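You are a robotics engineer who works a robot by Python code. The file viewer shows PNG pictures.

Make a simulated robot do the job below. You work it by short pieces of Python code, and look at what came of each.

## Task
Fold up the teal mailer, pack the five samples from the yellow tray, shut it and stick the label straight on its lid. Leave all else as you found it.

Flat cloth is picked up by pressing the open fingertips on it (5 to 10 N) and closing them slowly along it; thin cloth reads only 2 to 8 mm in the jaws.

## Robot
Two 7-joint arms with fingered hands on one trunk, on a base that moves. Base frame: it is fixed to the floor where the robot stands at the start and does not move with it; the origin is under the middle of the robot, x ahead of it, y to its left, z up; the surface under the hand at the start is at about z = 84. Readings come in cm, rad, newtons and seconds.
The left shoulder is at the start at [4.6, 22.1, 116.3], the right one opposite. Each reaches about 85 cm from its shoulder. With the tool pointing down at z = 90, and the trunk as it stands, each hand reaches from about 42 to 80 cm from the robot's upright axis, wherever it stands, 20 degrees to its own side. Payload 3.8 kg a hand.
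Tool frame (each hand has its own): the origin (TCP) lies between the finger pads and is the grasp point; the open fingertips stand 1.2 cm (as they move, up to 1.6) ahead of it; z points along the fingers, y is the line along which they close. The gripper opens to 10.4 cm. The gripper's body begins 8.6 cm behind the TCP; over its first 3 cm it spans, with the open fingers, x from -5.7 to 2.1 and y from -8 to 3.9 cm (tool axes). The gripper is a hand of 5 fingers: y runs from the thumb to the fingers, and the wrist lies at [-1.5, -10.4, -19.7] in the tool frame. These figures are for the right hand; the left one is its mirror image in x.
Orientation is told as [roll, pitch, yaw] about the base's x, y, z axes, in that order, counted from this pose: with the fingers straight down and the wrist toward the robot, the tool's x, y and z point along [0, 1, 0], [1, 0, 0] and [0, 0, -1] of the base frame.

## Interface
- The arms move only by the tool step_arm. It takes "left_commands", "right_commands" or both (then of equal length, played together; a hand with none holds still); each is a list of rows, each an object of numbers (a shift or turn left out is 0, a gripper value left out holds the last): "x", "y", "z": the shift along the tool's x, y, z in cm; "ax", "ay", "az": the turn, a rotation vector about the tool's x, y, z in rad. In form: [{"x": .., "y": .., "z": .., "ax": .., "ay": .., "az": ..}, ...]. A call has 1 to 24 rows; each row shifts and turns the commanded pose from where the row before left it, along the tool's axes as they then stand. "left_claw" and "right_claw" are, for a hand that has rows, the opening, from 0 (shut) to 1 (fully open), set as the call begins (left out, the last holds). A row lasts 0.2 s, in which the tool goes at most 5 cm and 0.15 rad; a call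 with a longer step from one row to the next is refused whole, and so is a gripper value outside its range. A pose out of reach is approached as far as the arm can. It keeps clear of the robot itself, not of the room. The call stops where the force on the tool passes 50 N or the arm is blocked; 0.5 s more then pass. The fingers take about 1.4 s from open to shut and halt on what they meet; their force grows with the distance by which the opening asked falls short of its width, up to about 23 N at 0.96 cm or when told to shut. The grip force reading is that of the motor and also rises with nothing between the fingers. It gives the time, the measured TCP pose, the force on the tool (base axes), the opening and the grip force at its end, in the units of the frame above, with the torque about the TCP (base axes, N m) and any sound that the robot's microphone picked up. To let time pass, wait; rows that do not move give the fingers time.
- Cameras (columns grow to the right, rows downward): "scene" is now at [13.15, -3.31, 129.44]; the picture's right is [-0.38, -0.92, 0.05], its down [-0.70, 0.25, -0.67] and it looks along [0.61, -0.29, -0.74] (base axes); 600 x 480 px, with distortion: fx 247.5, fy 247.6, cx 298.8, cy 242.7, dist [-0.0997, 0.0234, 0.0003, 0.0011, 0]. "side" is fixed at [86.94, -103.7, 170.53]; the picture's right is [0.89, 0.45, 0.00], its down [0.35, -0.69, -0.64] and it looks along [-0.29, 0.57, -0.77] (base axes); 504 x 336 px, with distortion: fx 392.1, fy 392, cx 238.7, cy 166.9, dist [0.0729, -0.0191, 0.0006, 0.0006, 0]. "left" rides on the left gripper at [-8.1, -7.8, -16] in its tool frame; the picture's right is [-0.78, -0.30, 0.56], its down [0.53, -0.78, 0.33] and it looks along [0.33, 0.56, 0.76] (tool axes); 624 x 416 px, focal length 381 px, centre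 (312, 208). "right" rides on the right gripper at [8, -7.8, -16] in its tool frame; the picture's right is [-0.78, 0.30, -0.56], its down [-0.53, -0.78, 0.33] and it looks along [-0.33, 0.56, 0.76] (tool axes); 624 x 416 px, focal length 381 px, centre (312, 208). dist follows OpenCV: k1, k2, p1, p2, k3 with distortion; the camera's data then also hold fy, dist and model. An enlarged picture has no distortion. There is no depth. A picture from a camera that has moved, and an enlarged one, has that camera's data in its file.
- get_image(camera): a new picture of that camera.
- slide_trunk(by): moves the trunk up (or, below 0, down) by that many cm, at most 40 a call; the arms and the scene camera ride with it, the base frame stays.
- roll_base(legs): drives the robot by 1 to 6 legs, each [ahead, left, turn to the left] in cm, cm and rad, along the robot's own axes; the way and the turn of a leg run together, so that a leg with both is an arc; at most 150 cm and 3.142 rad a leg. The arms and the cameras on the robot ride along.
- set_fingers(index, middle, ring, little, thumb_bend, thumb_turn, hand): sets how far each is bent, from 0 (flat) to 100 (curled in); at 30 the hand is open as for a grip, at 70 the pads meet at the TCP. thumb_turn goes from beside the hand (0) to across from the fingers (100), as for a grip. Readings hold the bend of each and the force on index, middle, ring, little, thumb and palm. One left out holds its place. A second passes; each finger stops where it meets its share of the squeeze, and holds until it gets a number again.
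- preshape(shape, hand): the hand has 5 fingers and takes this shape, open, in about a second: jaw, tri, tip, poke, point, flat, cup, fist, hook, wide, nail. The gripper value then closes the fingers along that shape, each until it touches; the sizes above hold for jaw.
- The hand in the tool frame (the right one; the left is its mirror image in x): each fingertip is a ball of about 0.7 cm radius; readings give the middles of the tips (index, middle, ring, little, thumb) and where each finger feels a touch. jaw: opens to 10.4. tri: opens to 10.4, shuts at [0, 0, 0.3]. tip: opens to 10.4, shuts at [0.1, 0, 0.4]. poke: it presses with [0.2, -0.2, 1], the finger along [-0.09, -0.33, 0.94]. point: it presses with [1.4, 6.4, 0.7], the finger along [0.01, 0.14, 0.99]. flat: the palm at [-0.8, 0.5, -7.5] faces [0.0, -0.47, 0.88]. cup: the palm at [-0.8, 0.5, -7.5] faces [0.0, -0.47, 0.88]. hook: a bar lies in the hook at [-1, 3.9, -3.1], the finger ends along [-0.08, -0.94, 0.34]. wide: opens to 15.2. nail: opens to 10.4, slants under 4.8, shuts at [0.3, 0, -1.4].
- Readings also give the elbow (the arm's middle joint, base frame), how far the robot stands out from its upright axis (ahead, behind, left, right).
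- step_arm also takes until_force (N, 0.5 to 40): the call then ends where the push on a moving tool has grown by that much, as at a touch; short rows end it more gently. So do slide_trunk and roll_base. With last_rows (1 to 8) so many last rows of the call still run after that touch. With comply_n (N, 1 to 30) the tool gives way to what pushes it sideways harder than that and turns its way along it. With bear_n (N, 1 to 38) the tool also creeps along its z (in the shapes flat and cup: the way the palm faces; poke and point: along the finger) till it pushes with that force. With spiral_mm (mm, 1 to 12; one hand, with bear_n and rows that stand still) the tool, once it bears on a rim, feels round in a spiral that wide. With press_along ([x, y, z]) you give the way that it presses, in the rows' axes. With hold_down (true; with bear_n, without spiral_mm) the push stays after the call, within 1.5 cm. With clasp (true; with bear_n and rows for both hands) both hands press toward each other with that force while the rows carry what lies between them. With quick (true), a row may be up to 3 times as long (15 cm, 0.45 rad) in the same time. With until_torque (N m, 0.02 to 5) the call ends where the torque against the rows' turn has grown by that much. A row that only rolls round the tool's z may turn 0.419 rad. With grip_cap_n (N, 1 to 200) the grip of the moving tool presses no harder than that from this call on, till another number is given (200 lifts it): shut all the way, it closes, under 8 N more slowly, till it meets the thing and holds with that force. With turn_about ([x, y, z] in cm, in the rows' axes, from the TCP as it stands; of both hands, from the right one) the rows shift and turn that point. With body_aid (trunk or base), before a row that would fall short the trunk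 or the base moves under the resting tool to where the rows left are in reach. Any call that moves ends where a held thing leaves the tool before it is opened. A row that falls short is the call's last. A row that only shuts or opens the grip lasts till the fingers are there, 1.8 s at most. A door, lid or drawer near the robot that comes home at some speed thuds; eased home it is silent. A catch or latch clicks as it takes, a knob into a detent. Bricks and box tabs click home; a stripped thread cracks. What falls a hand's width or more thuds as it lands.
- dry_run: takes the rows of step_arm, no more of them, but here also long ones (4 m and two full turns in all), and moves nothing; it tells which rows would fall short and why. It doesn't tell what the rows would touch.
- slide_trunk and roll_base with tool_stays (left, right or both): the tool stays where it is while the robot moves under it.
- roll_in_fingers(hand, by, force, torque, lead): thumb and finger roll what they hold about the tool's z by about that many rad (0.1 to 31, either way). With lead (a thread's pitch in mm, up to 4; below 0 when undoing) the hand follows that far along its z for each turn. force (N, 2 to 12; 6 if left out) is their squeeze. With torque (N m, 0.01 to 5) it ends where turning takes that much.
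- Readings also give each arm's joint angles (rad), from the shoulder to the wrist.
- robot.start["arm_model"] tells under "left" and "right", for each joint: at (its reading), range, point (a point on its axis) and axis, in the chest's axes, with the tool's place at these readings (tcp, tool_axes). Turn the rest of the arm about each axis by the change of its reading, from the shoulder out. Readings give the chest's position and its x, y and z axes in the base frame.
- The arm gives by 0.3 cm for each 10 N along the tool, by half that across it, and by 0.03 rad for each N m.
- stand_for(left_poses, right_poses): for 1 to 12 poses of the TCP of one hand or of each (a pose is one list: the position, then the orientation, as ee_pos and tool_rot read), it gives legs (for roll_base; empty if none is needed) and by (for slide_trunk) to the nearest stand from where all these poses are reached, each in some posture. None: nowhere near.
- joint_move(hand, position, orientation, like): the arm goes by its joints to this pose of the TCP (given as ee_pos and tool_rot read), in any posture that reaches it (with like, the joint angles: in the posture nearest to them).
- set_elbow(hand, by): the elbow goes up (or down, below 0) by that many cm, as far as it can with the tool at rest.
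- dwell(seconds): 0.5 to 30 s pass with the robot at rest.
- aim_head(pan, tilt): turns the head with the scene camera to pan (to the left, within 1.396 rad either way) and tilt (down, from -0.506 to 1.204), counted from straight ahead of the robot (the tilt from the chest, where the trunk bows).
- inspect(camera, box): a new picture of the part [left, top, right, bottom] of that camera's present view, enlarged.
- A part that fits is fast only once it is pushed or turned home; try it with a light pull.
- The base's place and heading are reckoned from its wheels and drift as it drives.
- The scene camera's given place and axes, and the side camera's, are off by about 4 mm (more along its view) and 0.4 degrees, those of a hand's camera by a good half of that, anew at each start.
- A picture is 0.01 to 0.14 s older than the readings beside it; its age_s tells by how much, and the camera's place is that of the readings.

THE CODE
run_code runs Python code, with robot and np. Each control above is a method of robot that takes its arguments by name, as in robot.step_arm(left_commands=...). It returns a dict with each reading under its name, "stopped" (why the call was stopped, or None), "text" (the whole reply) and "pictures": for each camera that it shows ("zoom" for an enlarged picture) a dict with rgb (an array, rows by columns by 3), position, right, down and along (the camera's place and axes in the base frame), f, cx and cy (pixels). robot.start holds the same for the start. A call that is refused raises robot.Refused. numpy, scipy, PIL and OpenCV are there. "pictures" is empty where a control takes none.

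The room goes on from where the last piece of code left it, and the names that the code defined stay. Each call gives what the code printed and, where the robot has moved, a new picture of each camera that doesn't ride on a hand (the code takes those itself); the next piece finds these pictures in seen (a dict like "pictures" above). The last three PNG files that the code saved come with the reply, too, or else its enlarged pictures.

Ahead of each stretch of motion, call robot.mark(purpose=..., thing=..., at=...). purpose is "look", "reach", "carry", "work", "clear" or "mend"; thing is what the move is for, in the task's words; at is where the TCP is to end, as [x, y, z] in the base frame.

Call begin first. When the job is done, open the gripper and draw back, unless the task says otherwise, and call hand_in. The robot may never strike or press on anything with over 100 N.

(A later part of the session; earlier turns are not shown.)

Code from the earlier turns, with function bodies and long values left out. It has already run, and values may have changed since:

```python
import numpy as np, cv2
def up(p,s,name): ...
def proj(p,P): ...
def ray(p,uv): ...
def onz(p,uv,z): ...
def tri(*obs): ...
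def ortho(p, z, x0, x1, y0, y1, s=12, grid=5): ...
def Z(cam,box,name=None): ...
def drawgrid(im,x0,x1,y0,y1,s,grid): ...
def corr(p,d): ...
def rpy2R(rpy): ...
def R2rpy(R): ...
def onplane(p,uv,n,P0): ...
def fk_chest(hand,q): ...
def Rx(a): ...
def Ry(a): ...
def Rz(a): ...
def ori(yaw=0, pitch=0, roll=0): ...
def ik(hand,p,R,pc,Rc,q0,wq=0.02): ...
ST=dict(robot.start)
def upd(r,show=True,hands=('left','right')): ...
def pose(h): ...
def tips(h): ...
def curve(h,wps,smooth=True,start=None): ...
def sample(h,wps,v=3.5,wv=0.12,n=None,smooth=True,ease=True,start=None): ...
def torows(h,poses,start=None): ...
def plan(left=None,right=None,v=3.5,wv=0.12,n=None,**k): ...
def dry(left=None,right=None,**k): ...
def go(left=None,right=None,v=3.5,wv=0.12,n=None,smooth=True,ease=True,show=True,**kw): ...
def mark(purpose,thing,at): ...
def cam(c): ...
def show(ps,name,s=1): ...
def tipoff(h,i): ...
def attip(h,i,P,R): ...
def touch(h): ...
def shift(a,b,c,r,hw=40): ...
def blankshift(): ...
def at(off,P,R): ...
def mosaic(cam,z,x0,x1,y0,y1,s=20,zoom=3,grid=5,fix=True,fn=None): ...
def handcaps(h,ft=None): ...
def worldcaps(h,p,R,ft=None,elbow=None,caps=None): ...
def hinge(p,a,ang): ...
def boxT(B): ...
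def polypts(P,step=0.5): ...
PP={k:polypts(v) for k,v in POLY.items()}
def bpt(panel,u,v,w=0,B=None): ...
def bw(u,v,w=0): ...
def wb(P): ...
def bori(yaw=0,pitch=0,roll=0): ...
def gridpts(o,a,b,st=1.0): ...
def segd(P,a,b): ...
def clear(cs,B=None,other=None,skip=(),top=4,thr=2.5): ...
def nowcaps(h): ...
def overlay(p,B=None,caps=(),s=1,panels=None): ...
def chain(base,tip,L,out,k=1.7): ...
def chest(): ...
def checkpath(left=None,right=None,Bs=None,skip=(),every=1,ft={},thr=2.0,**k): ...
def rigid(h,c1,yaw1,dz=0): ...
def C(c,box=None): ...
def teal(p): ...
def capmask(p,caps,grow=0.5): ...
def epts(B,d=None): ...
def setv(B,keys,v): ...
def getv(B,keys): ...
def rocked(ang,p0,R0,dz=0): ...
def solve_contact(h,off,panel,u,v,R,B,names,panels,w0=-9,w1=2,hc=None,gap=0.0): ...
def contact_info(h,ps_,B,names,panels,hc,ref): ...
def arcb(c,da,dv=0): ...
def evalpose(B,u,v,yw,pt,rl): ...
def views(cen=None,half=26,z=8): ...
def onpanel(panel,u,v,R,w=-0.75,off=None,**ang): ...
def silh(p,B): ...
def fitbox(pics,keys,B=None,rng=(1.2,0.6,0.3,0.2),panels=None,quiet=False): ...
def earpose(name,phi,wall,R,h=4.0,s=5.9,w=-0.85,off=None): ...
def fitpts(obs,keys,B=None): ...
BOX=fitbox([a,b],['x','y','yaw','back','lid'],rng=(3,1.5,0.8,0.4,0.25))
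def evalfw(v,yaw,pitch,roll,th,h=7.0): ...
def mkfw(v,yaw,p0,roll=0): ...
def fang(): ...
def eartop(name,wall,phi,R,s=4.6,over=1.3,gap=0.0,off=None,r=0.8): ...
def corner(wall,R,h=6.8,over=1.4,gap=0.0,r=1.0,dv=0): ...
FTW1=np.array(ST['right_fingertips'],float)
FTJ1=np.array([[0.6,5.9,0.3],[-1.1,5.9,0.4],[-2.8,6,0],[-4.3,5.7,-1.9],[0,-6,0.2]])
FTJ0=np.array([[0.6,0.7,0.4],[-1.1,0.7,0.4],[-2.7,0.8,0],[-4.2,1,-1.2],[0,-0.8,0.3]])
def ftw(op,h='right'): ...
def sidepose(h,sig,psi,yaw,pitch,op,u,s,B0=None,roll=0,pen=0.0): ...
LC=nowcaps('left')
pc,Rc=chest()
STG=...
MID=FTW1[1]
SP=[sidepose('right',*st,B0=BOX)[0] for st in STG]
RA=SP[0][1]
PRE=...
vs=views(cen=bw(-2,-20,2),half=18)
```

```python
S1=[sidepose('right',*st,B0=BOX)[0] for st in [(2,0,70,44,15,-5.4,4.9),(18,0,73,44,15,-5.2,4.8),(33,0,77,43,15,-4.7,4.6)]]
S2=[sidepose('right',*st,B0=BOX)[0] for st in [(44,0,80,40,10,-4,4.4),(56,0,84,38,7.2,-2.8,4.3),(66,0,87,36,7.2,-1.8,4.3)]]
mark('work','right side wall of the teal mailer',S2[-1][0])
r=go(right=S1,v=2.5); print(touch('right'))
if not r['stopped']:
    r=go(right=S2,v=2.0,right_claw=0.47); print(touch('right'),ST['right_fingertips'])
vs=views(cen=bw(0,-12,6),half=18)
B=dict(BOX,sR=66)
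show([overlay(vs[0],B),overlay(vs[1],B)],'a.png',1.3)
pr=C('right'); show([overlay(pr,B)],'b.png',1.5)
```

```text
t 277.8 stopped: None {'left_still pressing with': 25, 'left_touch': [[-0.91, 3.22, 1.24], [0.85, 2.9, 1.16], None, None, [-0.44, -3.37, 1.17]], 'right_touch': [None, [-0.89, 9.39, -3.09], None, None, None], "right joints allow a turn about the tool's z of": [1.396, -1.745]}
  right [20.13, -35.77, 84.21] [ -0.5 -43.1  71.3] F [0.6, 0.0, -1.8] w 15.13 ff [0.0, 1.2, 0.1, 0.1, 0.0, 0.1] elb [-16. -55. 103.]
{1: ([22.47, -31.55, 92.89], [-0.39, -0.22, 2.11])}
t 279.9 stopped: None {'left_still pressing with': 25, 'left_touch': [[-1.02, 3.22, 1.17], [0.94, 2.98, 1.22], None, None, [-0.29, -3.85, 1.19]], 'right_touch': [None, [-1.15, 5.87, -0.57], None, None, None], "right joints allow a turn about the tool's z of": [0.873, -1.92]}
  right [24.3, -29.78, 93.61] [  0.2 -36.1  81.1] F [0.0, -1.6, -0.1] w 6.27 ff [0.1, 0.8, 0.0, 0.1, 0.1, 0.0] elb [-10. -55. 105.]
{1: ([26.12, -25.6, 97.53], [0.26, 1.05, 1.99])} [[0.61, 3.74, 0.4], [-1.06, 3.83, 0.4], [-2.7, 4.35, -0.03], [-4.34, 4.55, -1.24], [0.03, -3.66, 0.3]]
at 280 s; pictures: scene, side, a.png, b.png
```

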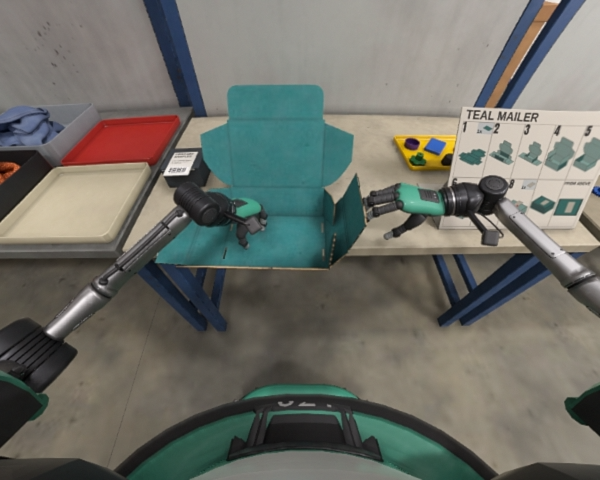

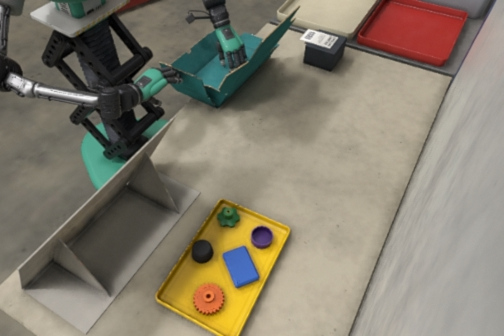

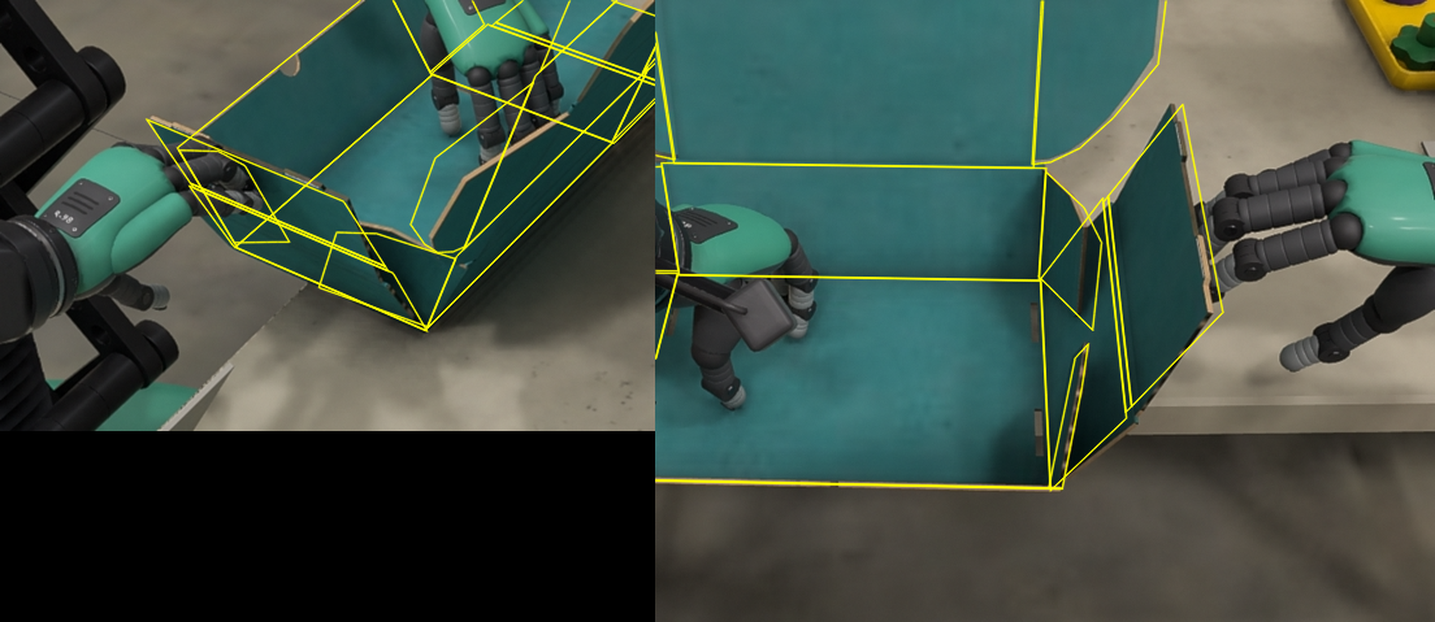

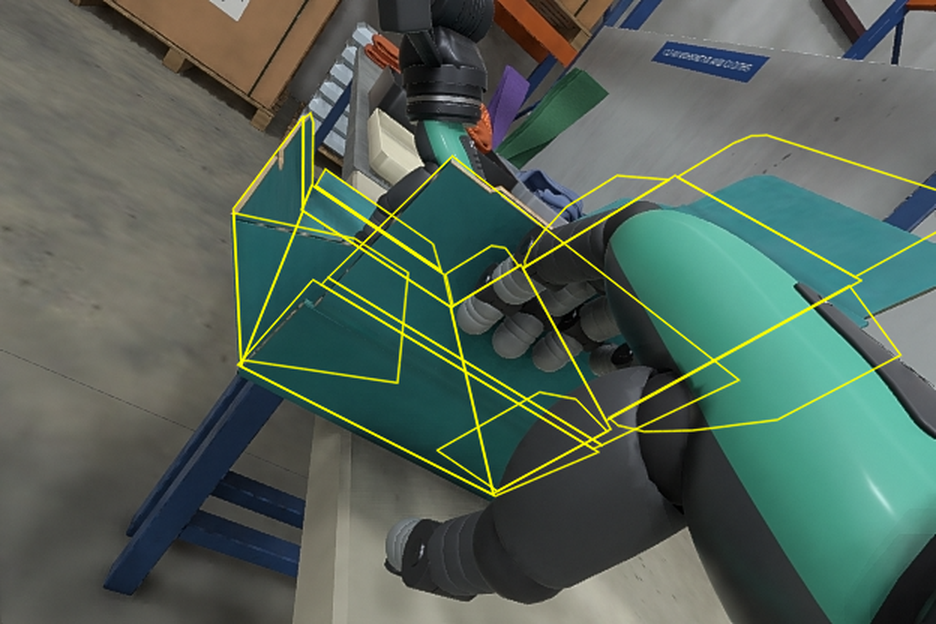

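```python
Bq=dict(BOX,efR=90,ebR=90,back=64)
S3=[sidepose('right',*st,B0=Bq)[0] for st in [(78,8,89,34,6.3,-1.1,4.4),(90,14,90,31,6.3,-0.8,4.8),(90,38,90,27,6.3,-0.8,5.3)]]
mark('work','right side wall of the teal mailer',S3[-1][0])
r=go(right=S3,v=1.5); print(touch('right'))
vs=views(cen=bw(0,-10,6),half=18)
B=dict(Bq,sR=90,pR=19,iR=19)
show([overlay(vs[0],B),overlay(vs[1],B)],'a.png',1.3)
show(vs,'b.png',1.3)
pr=C('right'); pl=C('left'); show([overlay(pr,B),pl],'c.png',1.15)
```

```text
t 282.4 stopped: None {'left_still pressing with': 25, 'left_touch': [[-1.04, 3.37, 1.2], [0.89, 2.98, 1.27], None, None, [-0.46, -3.4, 1.21]], 'right_touch': [[0.98, 4.49, 1.08], None, None, None, None], "right joints allow a turn about the tool's z of": [3.491, -2.269]}
  right [26.66, -20.46, 96.45] [ -0.2 -27.2  84.7] F [0.2, -1.4, 0.3] w 7.18 ff [1.4, 0.2, 0.0, 0.0, 0.0, 0.1] elb [ -4. -52. 106.]
{0: ([26.1, -15.9, 97.54], [-0.24, 0.52, -0.46])}
at 282 s; pictures: scene, side, a.png, b.png, c.png
```

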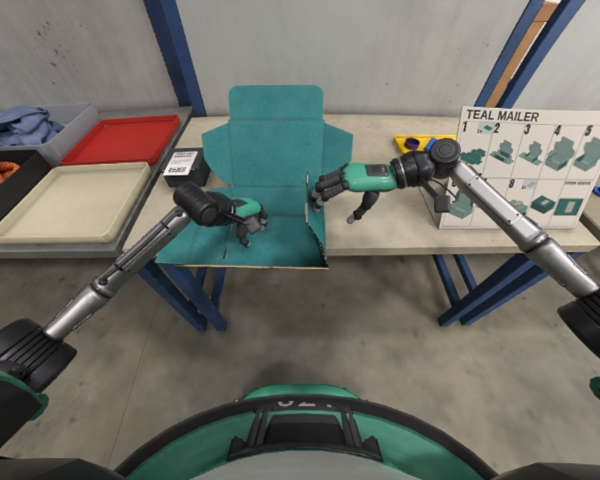

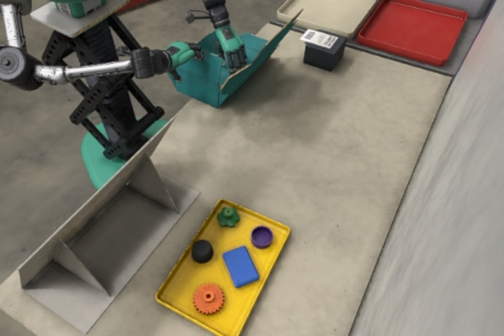

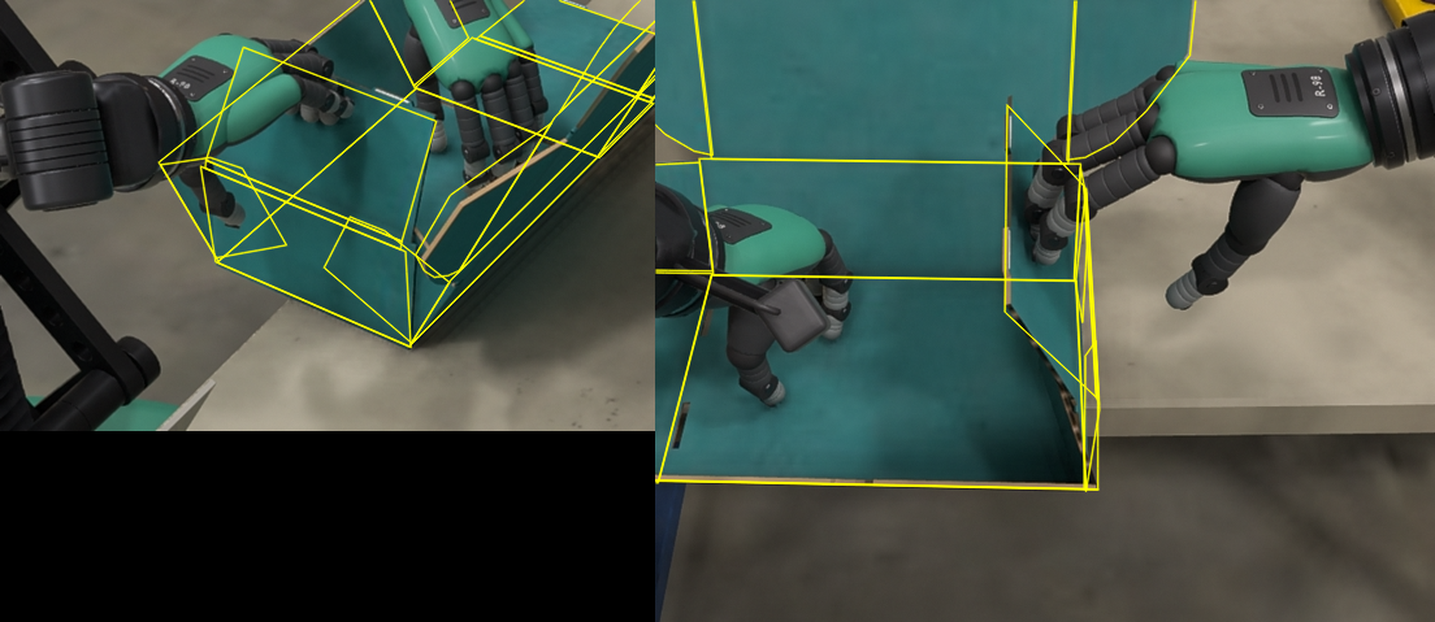

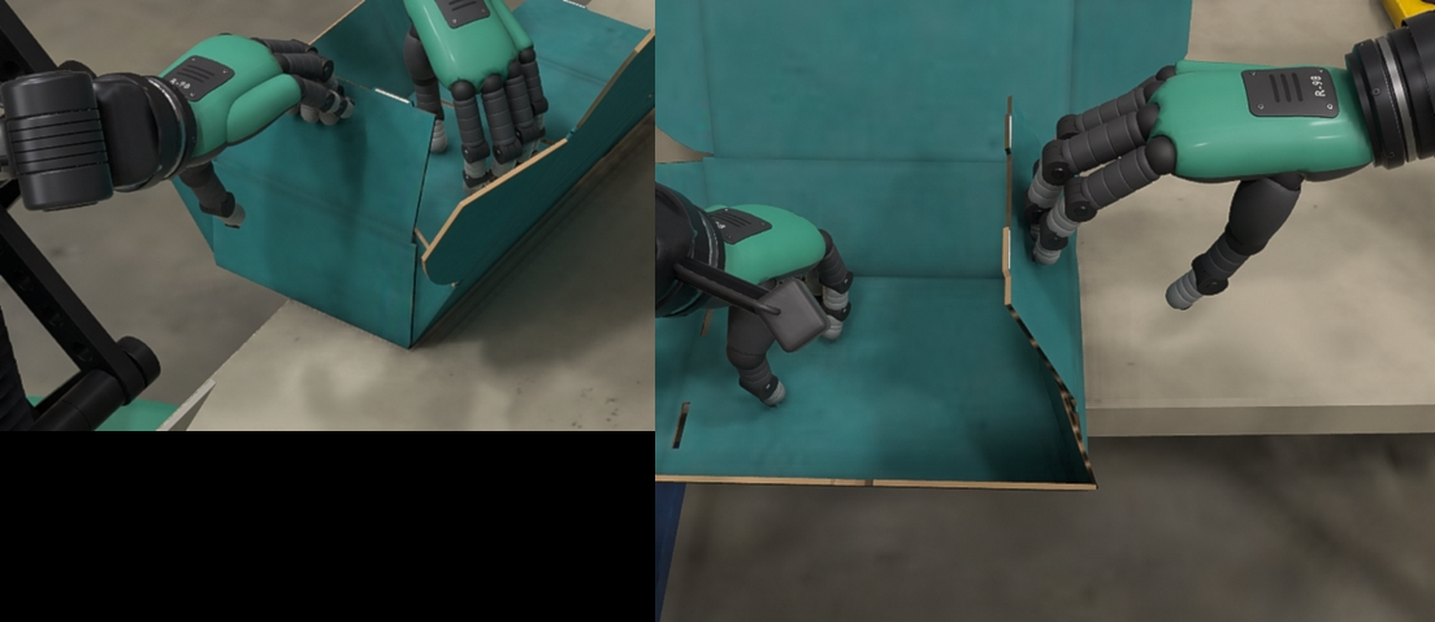

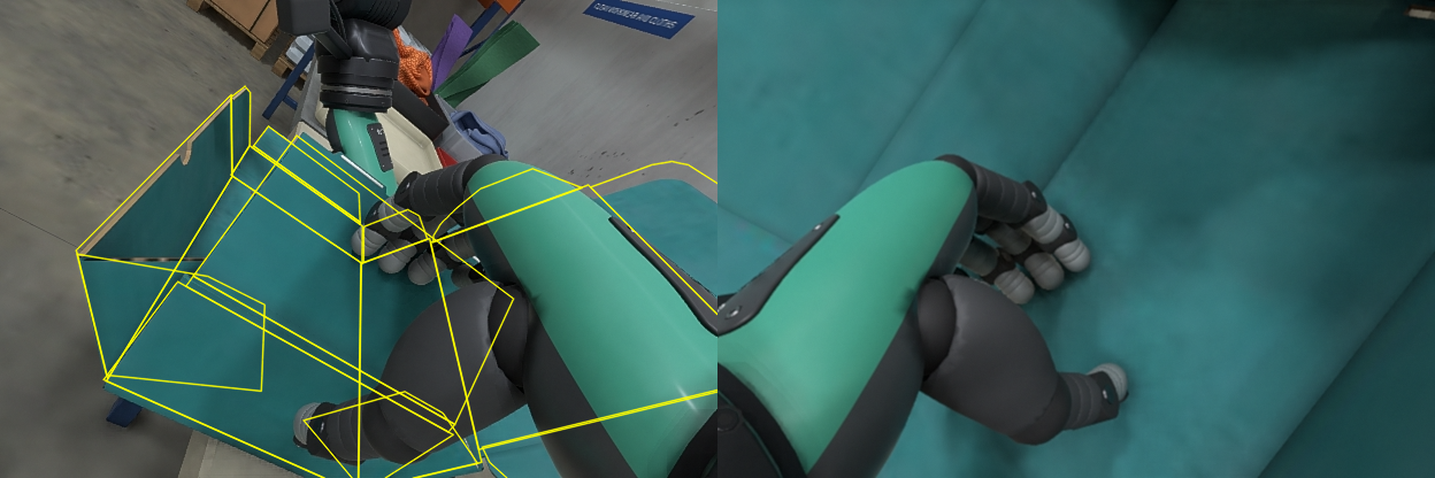

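```python
vs=views(cen=bw(0,-11,8),half=11)
def grid(p,s=1,step=50):
    im=np.ascontiguousarray(cv2.resize(p['rgb'] if isinstance(p,dict) else p,None,fx=s,fy=s,interpolation=cv2.INTER_CUBIC)); return im
B=dict(BOX,sR=96,pR=14,iR=14,efR=103,ebR=100,back=63)
show([overlay(vs[0],B),overlay(vs[1],B)],'a.png',1.3)
show(vs,'b.png',1.3)
print(ST['right_fingertips'],ST['right_bend'],[wb(t).round(1) for t in tips('right')],wb(pose('right')[0]))
```

```text
[[0.69, 4.26, 0.44], [-1.05, 4.26, 0.47], [-2.7, 4.35, -0.03], [-4.34, 4.55, -1.24], [0.03, -4.32, 0.32]] [44.0, 43.0, 43.0, 42.0, 41.0, 99.0] [array([-2.6, -9.7, 13.7]), array([-0.9, -9.7, 13.6]), array([ 0.8, -9.8, 14.1]), array([  2.4, -10.2,  15.3]), array([ -1.9, -17.4,   9.8])] [ -1.877 -13.696  12.1  ]
at 282 s; pictures: a.png, b.png
```

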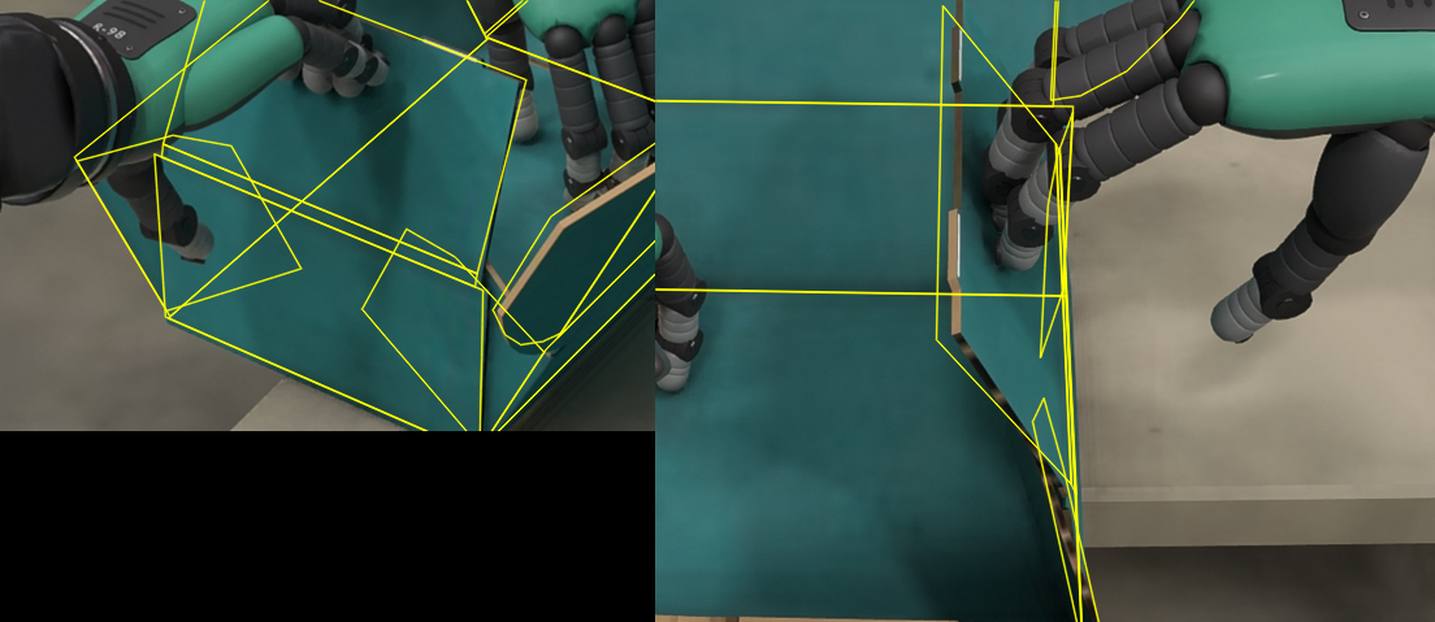

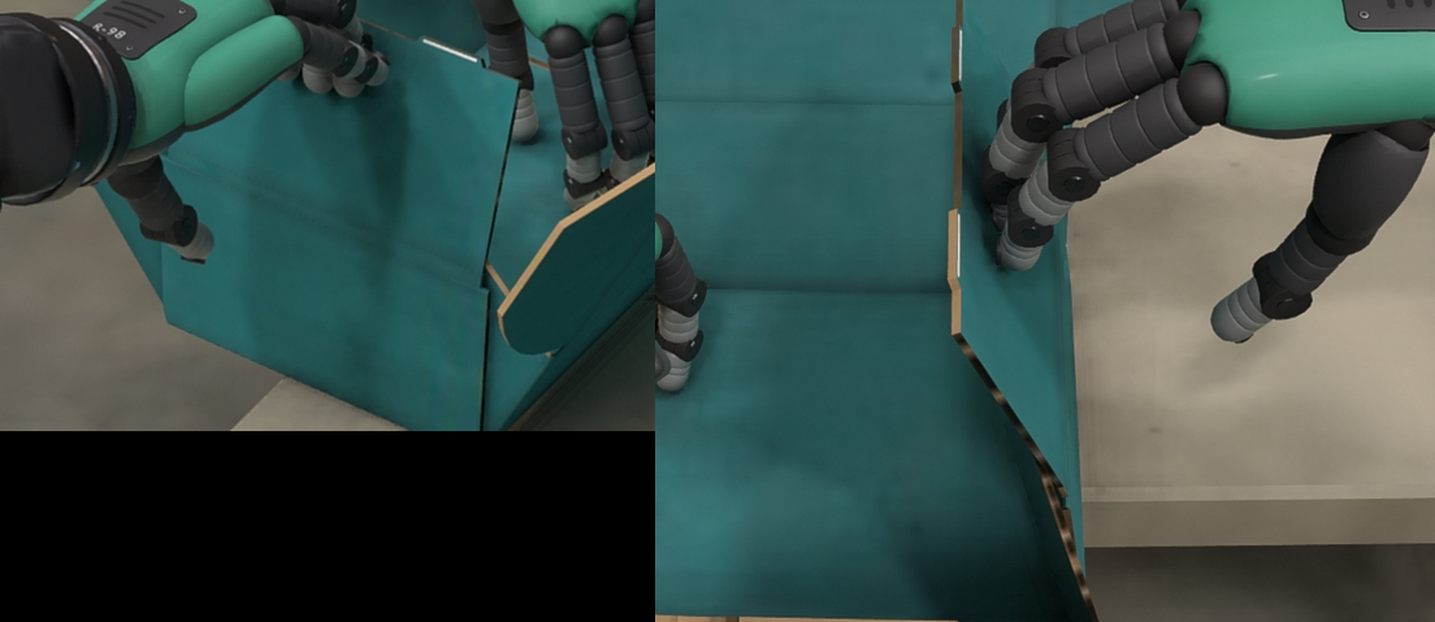

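```python
Bq=dict(BOX,efR=100,ebR=100,back=63)
S4=[sidepose('right',96,48,90,25,7.2,-1.0,5.2,B0=Bq)[0]]
print(wb(S4[0][0]+S4[0][1]@ftw(7.2)[1]))
r=go(right=S4,n=4); print(touch('right'))
vs=views(cen=bw(0,-11,8),half=12)
B=dict(Bq,sR=96,pR=24,iR=24)
show([overlay(vs[0],B),overlay(vs[1],B)],'a.png',1.3)
show(vs,'b.png',1.3)
```

```text
[-1.    -7.942 12.602]
t 283.7 stopped: None {'left_still pressing with': 25, 'left_touch': [[-0.99, 3.22, 1.18], [0.92, 2.96, 1.19], None, None, [-0.36, -3.41, 1.26]], 'right_touch': [[0.81, 4.8, 1.06], None, None, None, None], "right joints allow a turn about the tool's z of": [3.491, -2.269]}
  right [26.65, -18.75, 95.71] [  0.2 -25.2  84.3] F [1.6, -1.7, 1.7] w 7.35 ff [2.5, 0.0, 0.0, 0.1, 0.1, 0.0] elb [ -3. -51. 106.]
{0: ([26.31, -13.9, 96.79], [-0.23, 0.58, -0.49])}
at 284 s; pictures: scene, side, a.png, b.png
```

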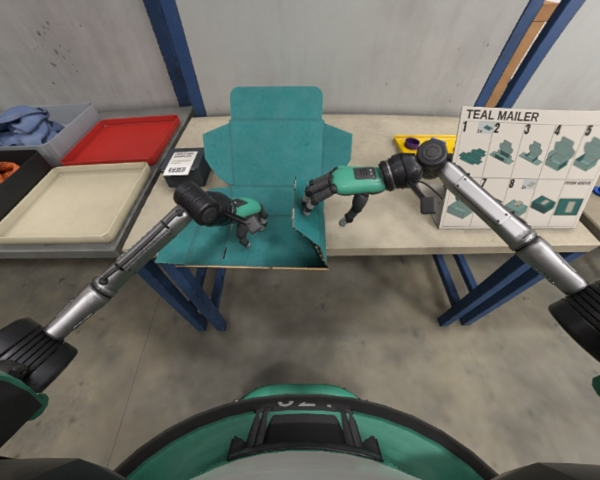

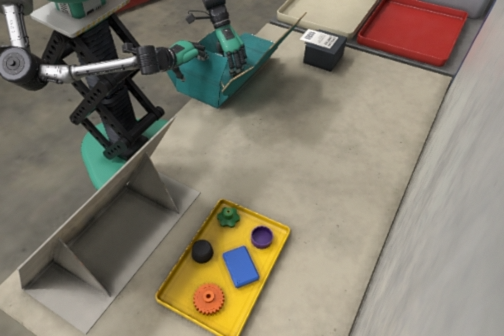

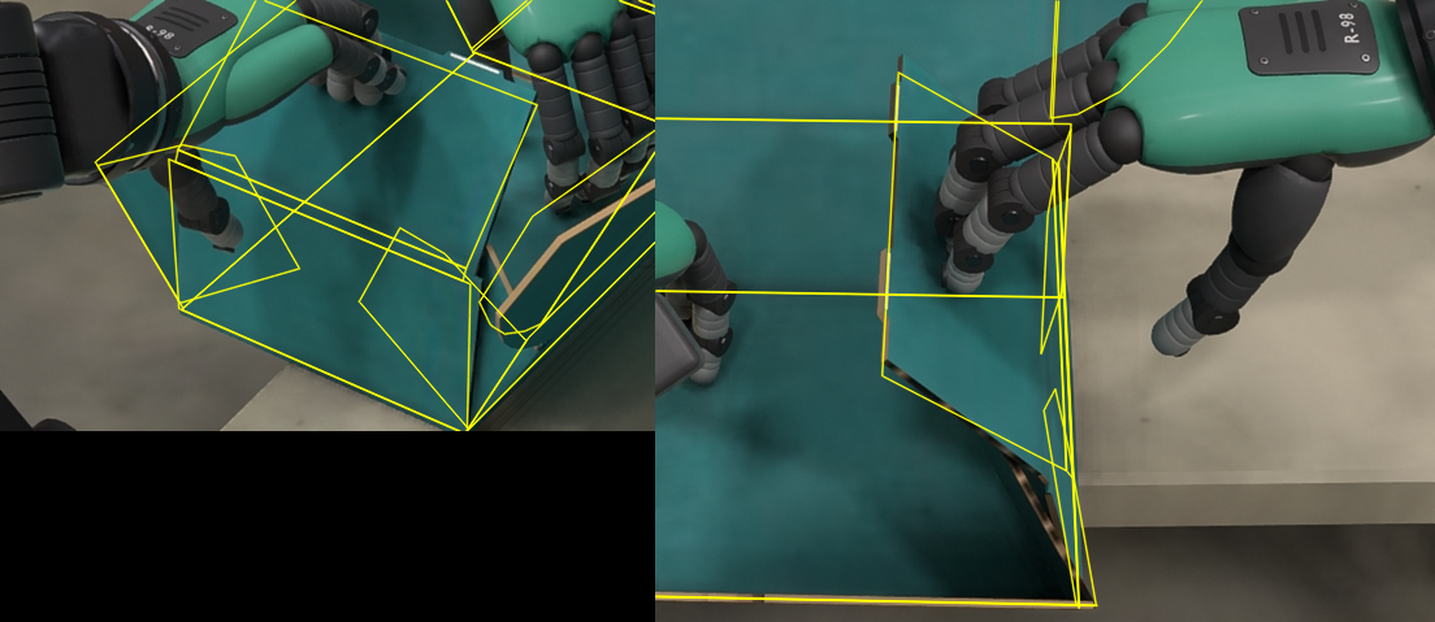

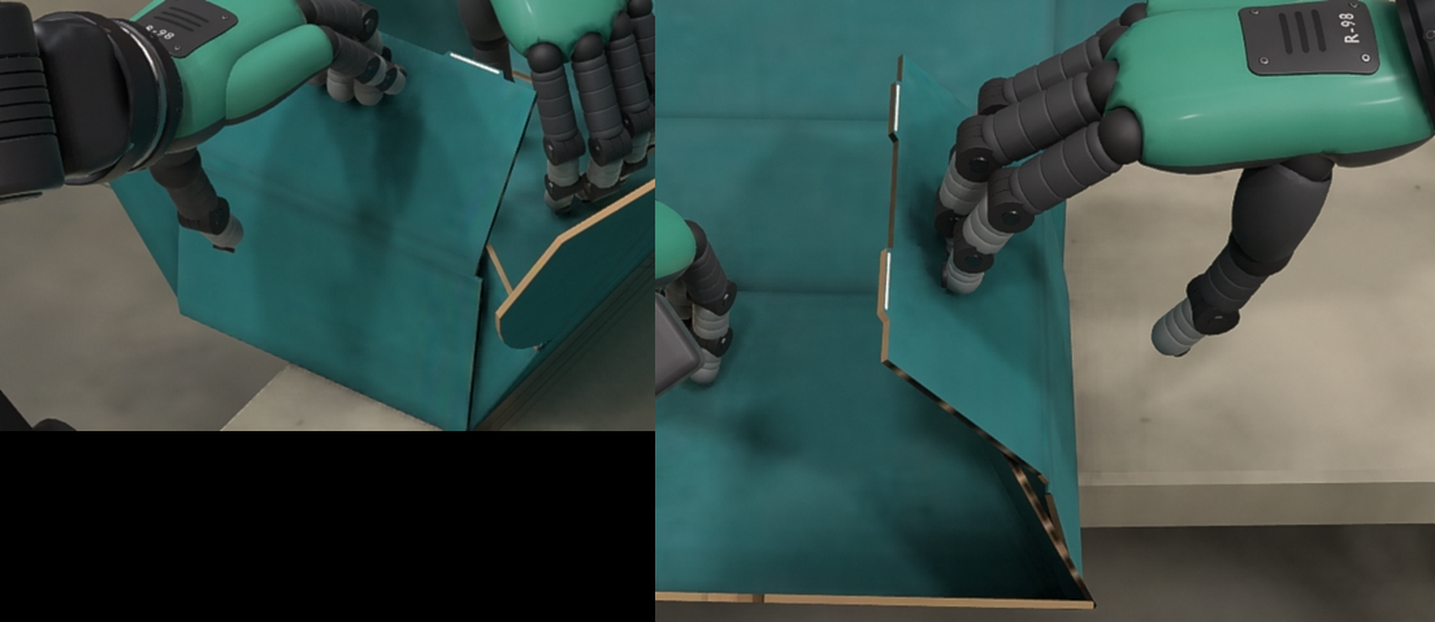

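```python
Rw=bori(90,43,0)
P=at(FTW1[1],bw(-2.6,-9.7,12.9),Rw)
print(wb(P[0]),clear(worldcaps('right',*P,ft=FTW1),dict(BOX,sR=95,pR=14,iR=14,efR=100,ebR=100,back=62),other=LC,thr=2))
mark('mend','right inner wall of the teal mailer',P[0])
r=go(right=[P],n=4,ease=False,right_claw=1.0); print(touch('right'),[wb(t).round(1) for t in tips('right')])
vs=views(cen=bw(0,-11,8),half=14)
B=dict(Bq,sR=95,pR=14,iR=14)
show([overlay(vs[0],B),overlay(vs[1],B)],'a.png',1.3)
```

```text
[ -3.65  -14.735   6.701] [(-0.5, 'f1c', 'iR')]
t 285.1 stopped: None {'left_still pressing with': 25, 'left_touch': [[-1.05, 3.13, 1.16], [0.89, 2.85, 1.18], None, None, [-0.41, -3.55, 1.2]], 'right_touch': [None, [-0.78, 9.2, -0.93], None, None, None], "right joints allow a turn about the tool's z of": [0.873, -1.92]}
  right [24.67, -21.25, 90.91] [ -0.1 -42.9  84. ] F [-0.1, -0.8, 1.5] w 15.22 ff [0.0, 1.6, 0.0, 0.1, 0.0, 0.0] elb [ -7. -51. 102.]
{1: ([26.08, -15.25, 97.85], [-0.26, 0.91, -0.25])} [array([-4.3, -9.6, 13.4]), array([-2.6, -9.5, 13.8]), array([-1. , -9.8, 13.5]), array([  0.8, -11.6,  14.4]), array([ -3.8, -21.8,   2.1])]
at 285 s; pictures: scene, side, a.png
```

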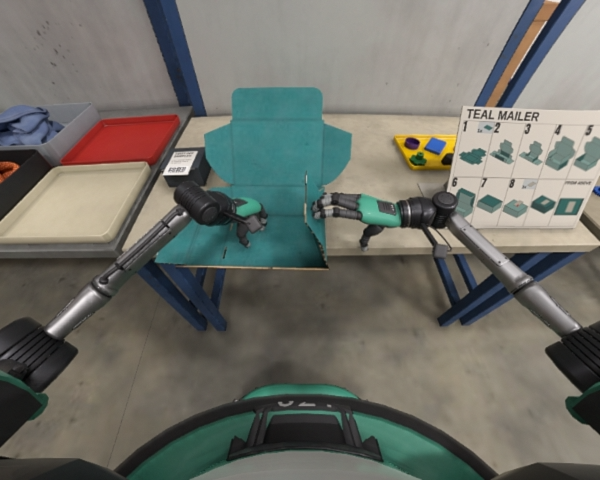

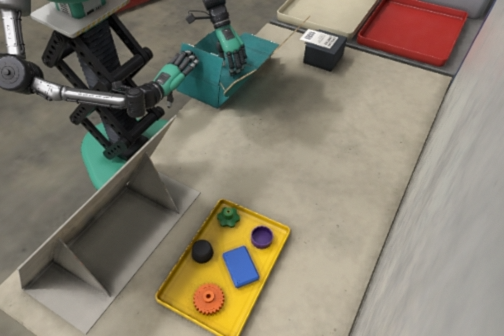

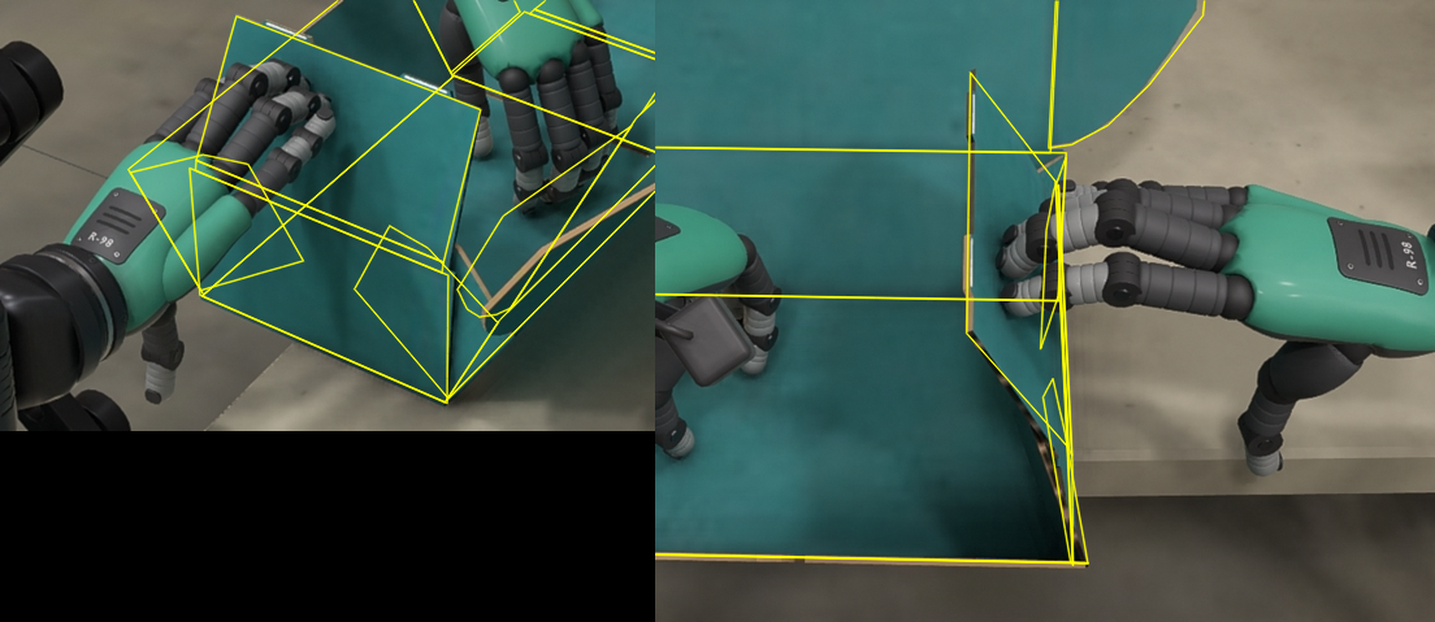

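```python
r=upd(robot.set_fingers(hand='right',index=3,middle=4,ring=3,little=3),hands=('right',))
print(ST['right_fingertips'],ST['right_bend'],touch('right'),[wb(t).round(1) for t in tips('right')])
vs=views(cen=bw(0,-11,9),half=13)
show([overlay(vs[0],B),overlay(vs[1],B)],'a.png',1.3)
```

```text
t 286.5 stopped: None {'left_mean force': [1.52, -0.37, 24.85], 'left_still pressing with': 25, 'left_touch': [[-0.97, 3.12, 1.18], [0.89, 2.9, 1.12], None, None, [-0.39, -3.43, 1.09]], 'right_mean force': [0.11, -1.24, 0.86], 'right_touch': [None, [-1.09, 10.38, -1.24], None, None, None]}
  right [24.56, -21.41, 90.98] [  0.1 -42.6  84.1] F [0.3, -0.8, -0.6] w 16.14 ff [0.0, 0.9, 0.0, 0.0, 0.1, 0.0] elb [ -7. -51. 102.]
[[1.16, 9.33, -2.1], [-1.07, 10.15, -1.89], [-3.04, 8.93, -1.73], [-5.28, 7.57, -3.55], [0.03, -8.28, -1.54]] [4.0, 4.0, 7.0, 0.0, 0.0, 100.0] {1: ([26.34, -14.76, 98.92], [0.08, 0.6, -0.32])} [array([-5. , -9.4, 14.5]), array([-2.8, -8.7, 14.9]), array([-0.8, -9.5, 13.9]), array([  1.4, -11.7,  14.4]), array([ -3.9, -22. ,   2.2])]
at 287 s; pictures: scene, side, a.png
```

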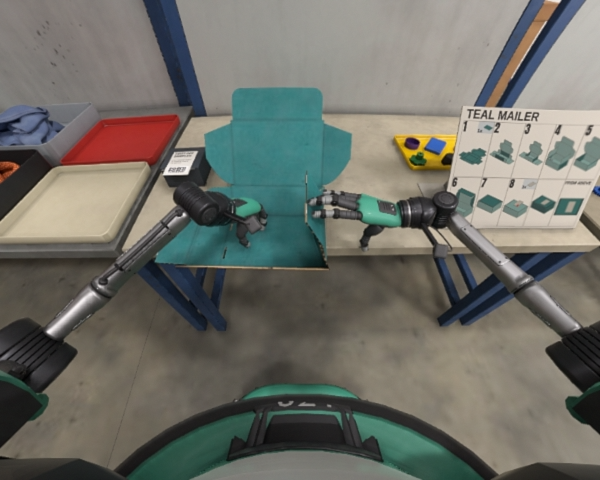

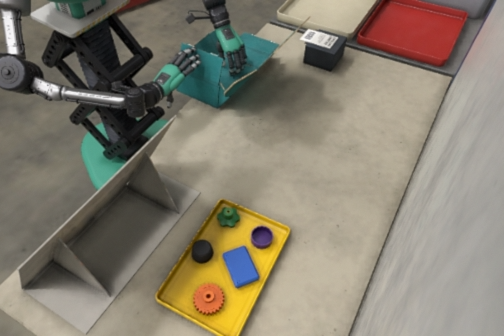

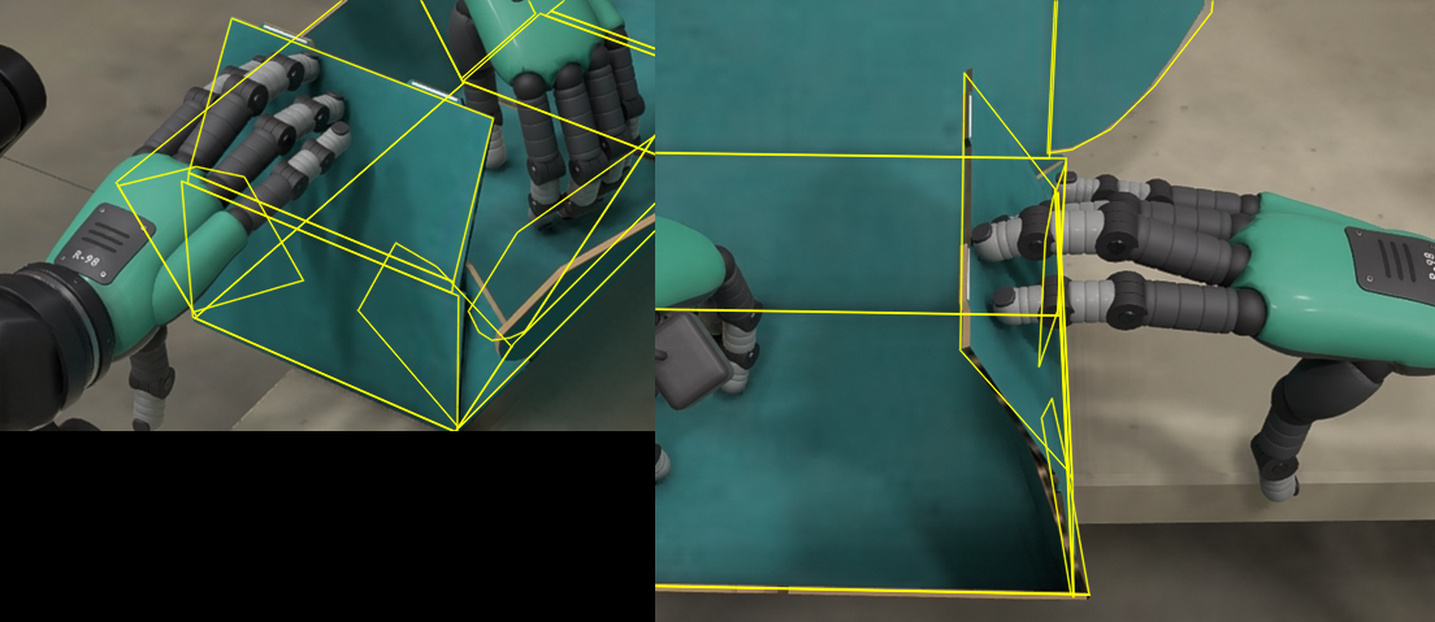

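```python
EC=np.array([-1,7.7,-2.45])
p,R=pose('right'); print(wb(p+R@EC))
W=[at(EC,bw(-2.8,-9.4,14.2),bori(90,45,0)),at(EC,bw(-2.8,-7.6,14.4),bori(90,46,0)),at(EC,bw(-2.8,-5.8,14.0),bori(90,46,0))]
checkpath(right=W,v=1.5,thr=1.0,skip=('iR',),Bs=lambda t:dict(Bq,sR=97,pR=18,iR=18))
mark('work','right inner wall of the teal mailer',W[-1][0])
r=go(right=W,v=1.5); print(touch('right'),[wb(t).round(1) for t in tips('right')])
vs=views(cen=bw(0,-10,9),half=13)
B=dict(Bq,sR=97,pR=19,iR=19,back=58)
show([overlay(vs[0],B),overlay(vs[1],B)],'a.png',1.3)
pr=C('right'); show([overlay(pr,B)],'b.png',1.5)
```

```text
[ -2.856 -10.846  13.647]
t 288.3 stopped: None {'left_still pressing with': 25, 'left_touch': [[-0.96, 3.21, 1.17], [0.83, 2.93, 1.17], None, None, [-0.35, -3.5, 1.16]], 'right_touch': [[1.19, 8.4, -2.11], None, None, None, None], "right joints allow a turn about the tool's z of": [0.873, -1.92]}
  right [25.44, -16.04, 91.15] [ -0.2 -46.1  84.7] F [0.2, 0.7, 2.5] w 16.09 ff [2.9, 0.0, 0.0, 0.1, 0.0, 0.1] elb [ -6. -48. 100.]
{0: ([24.64, -11.64, 98.66], [-0.14, -0.67, -0.44])} [array([-4.7, -4.4, 14.8]), array([-2.4, -3.7, 15.4]), array([-0.4, -4.3, 15.1]), array([ 1.7, -6.7, 14.7]), array([ -3.5, -16.3,   1.9])]
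at 288 s; pictures: scene, side, a.png, b.png
```

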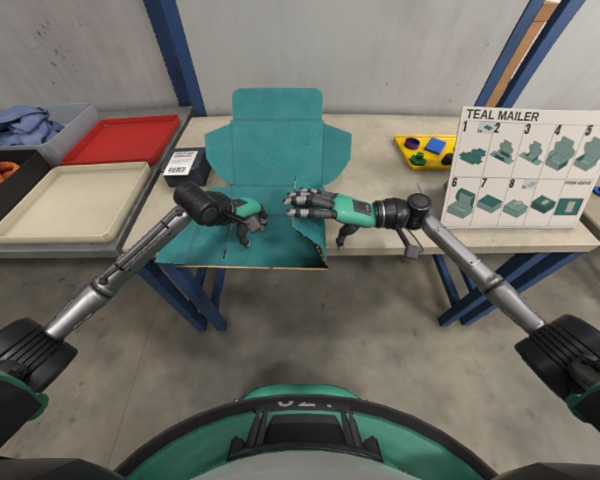

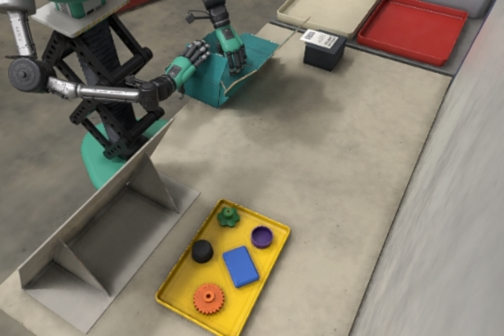

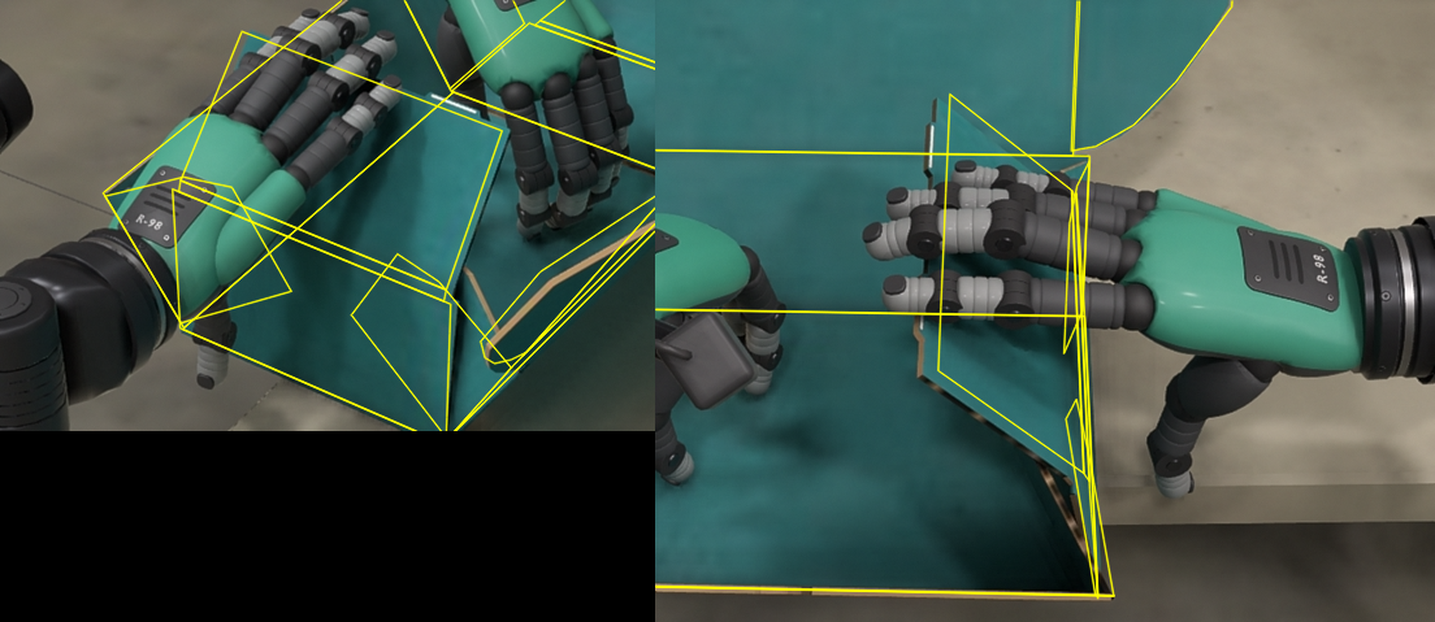

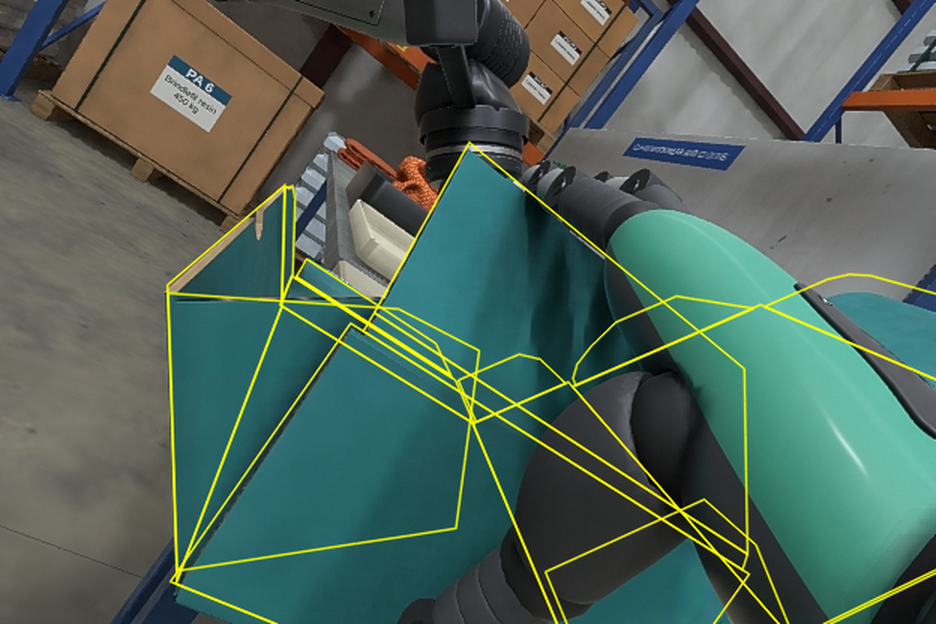

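```python
EC=np.array([1.2,8.2,-2.15]); p,R=pose('right'); print(wb(p+R@EC))
W=[at(EC,bw(-4.9,-6.6,13.2),bori(90,44,0)),at(EC,bw(-4.9,-7.3,11.6),bori(90,37,0)),at(EC,bw(-4.9,-7.4,10.2),bori(90,31,0))]
checkpath(right=W,v=1.2,thr=1.0,skip=('iR',),Bs=lambda t:dict(Bq,sR=100-28*t,pR=20+25*t,iR=20+25*t,efR=90,ebR=90))
r=go(right=W,v=1.2); print(touch('right'),[wb(t).round(1) for t in tips('right')])
vs=views(cen=bw(0,-10,8),half=15)
B=dict(Bq,sR=72,pR=45,iR=45,back=60,efR=80,ebR=75)
show([overlay(vs[0],B),overlay(vs[1],B)],'a.png',1.3); show(vs,'b.png',1.3)
pr=C('right'); show([overlay(pr,B),pr],'c.png',1.15)
```

```text
[-4.77  -5.291 14.198]
t 289.8 stopped: None {'left_still pressing with': 25, 'left_touch': [[-1.04, 3.16, 1.14], [0.93, 2.85, 1.22], None, None, [-0.37, -3.56, 1.19]], 'right_touch': [[1.05, 8.8, -2.56], None, [-3.2, 8.47, -2.73], None, None], "right joints allow a turn about the tool's z of": [0.698, -2.094]}
  right [24.85, -19.38, 88.86] [  0.1 -31.5  84. ] F [1.1, 2.7, 7.0] w 16.53 ff [6.9, 0.0, 1.0, 0.0, 0.0, 0.1] elb [ -6. -51. 103.]
  off target right [-0.03  0.53  0.38]
{0: ([24.46, -13.14, 95.64], [-0.12, -0.71, -0.31]), 2: ([28.64, -13.95, 95.61], [-0.23, -1.1, -0.03])} [array([-4.8, -5.9, 11.6]), array([-2.6, -5.1, 11.4]), array([-0.4, -5.9, 11.3]), array([ 1.5, -8.2, 11.5]), array([ -3.9, -20.7,   1.5])]
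at 290 s; pictures: scene, side, a.png, b.png, c.png
```

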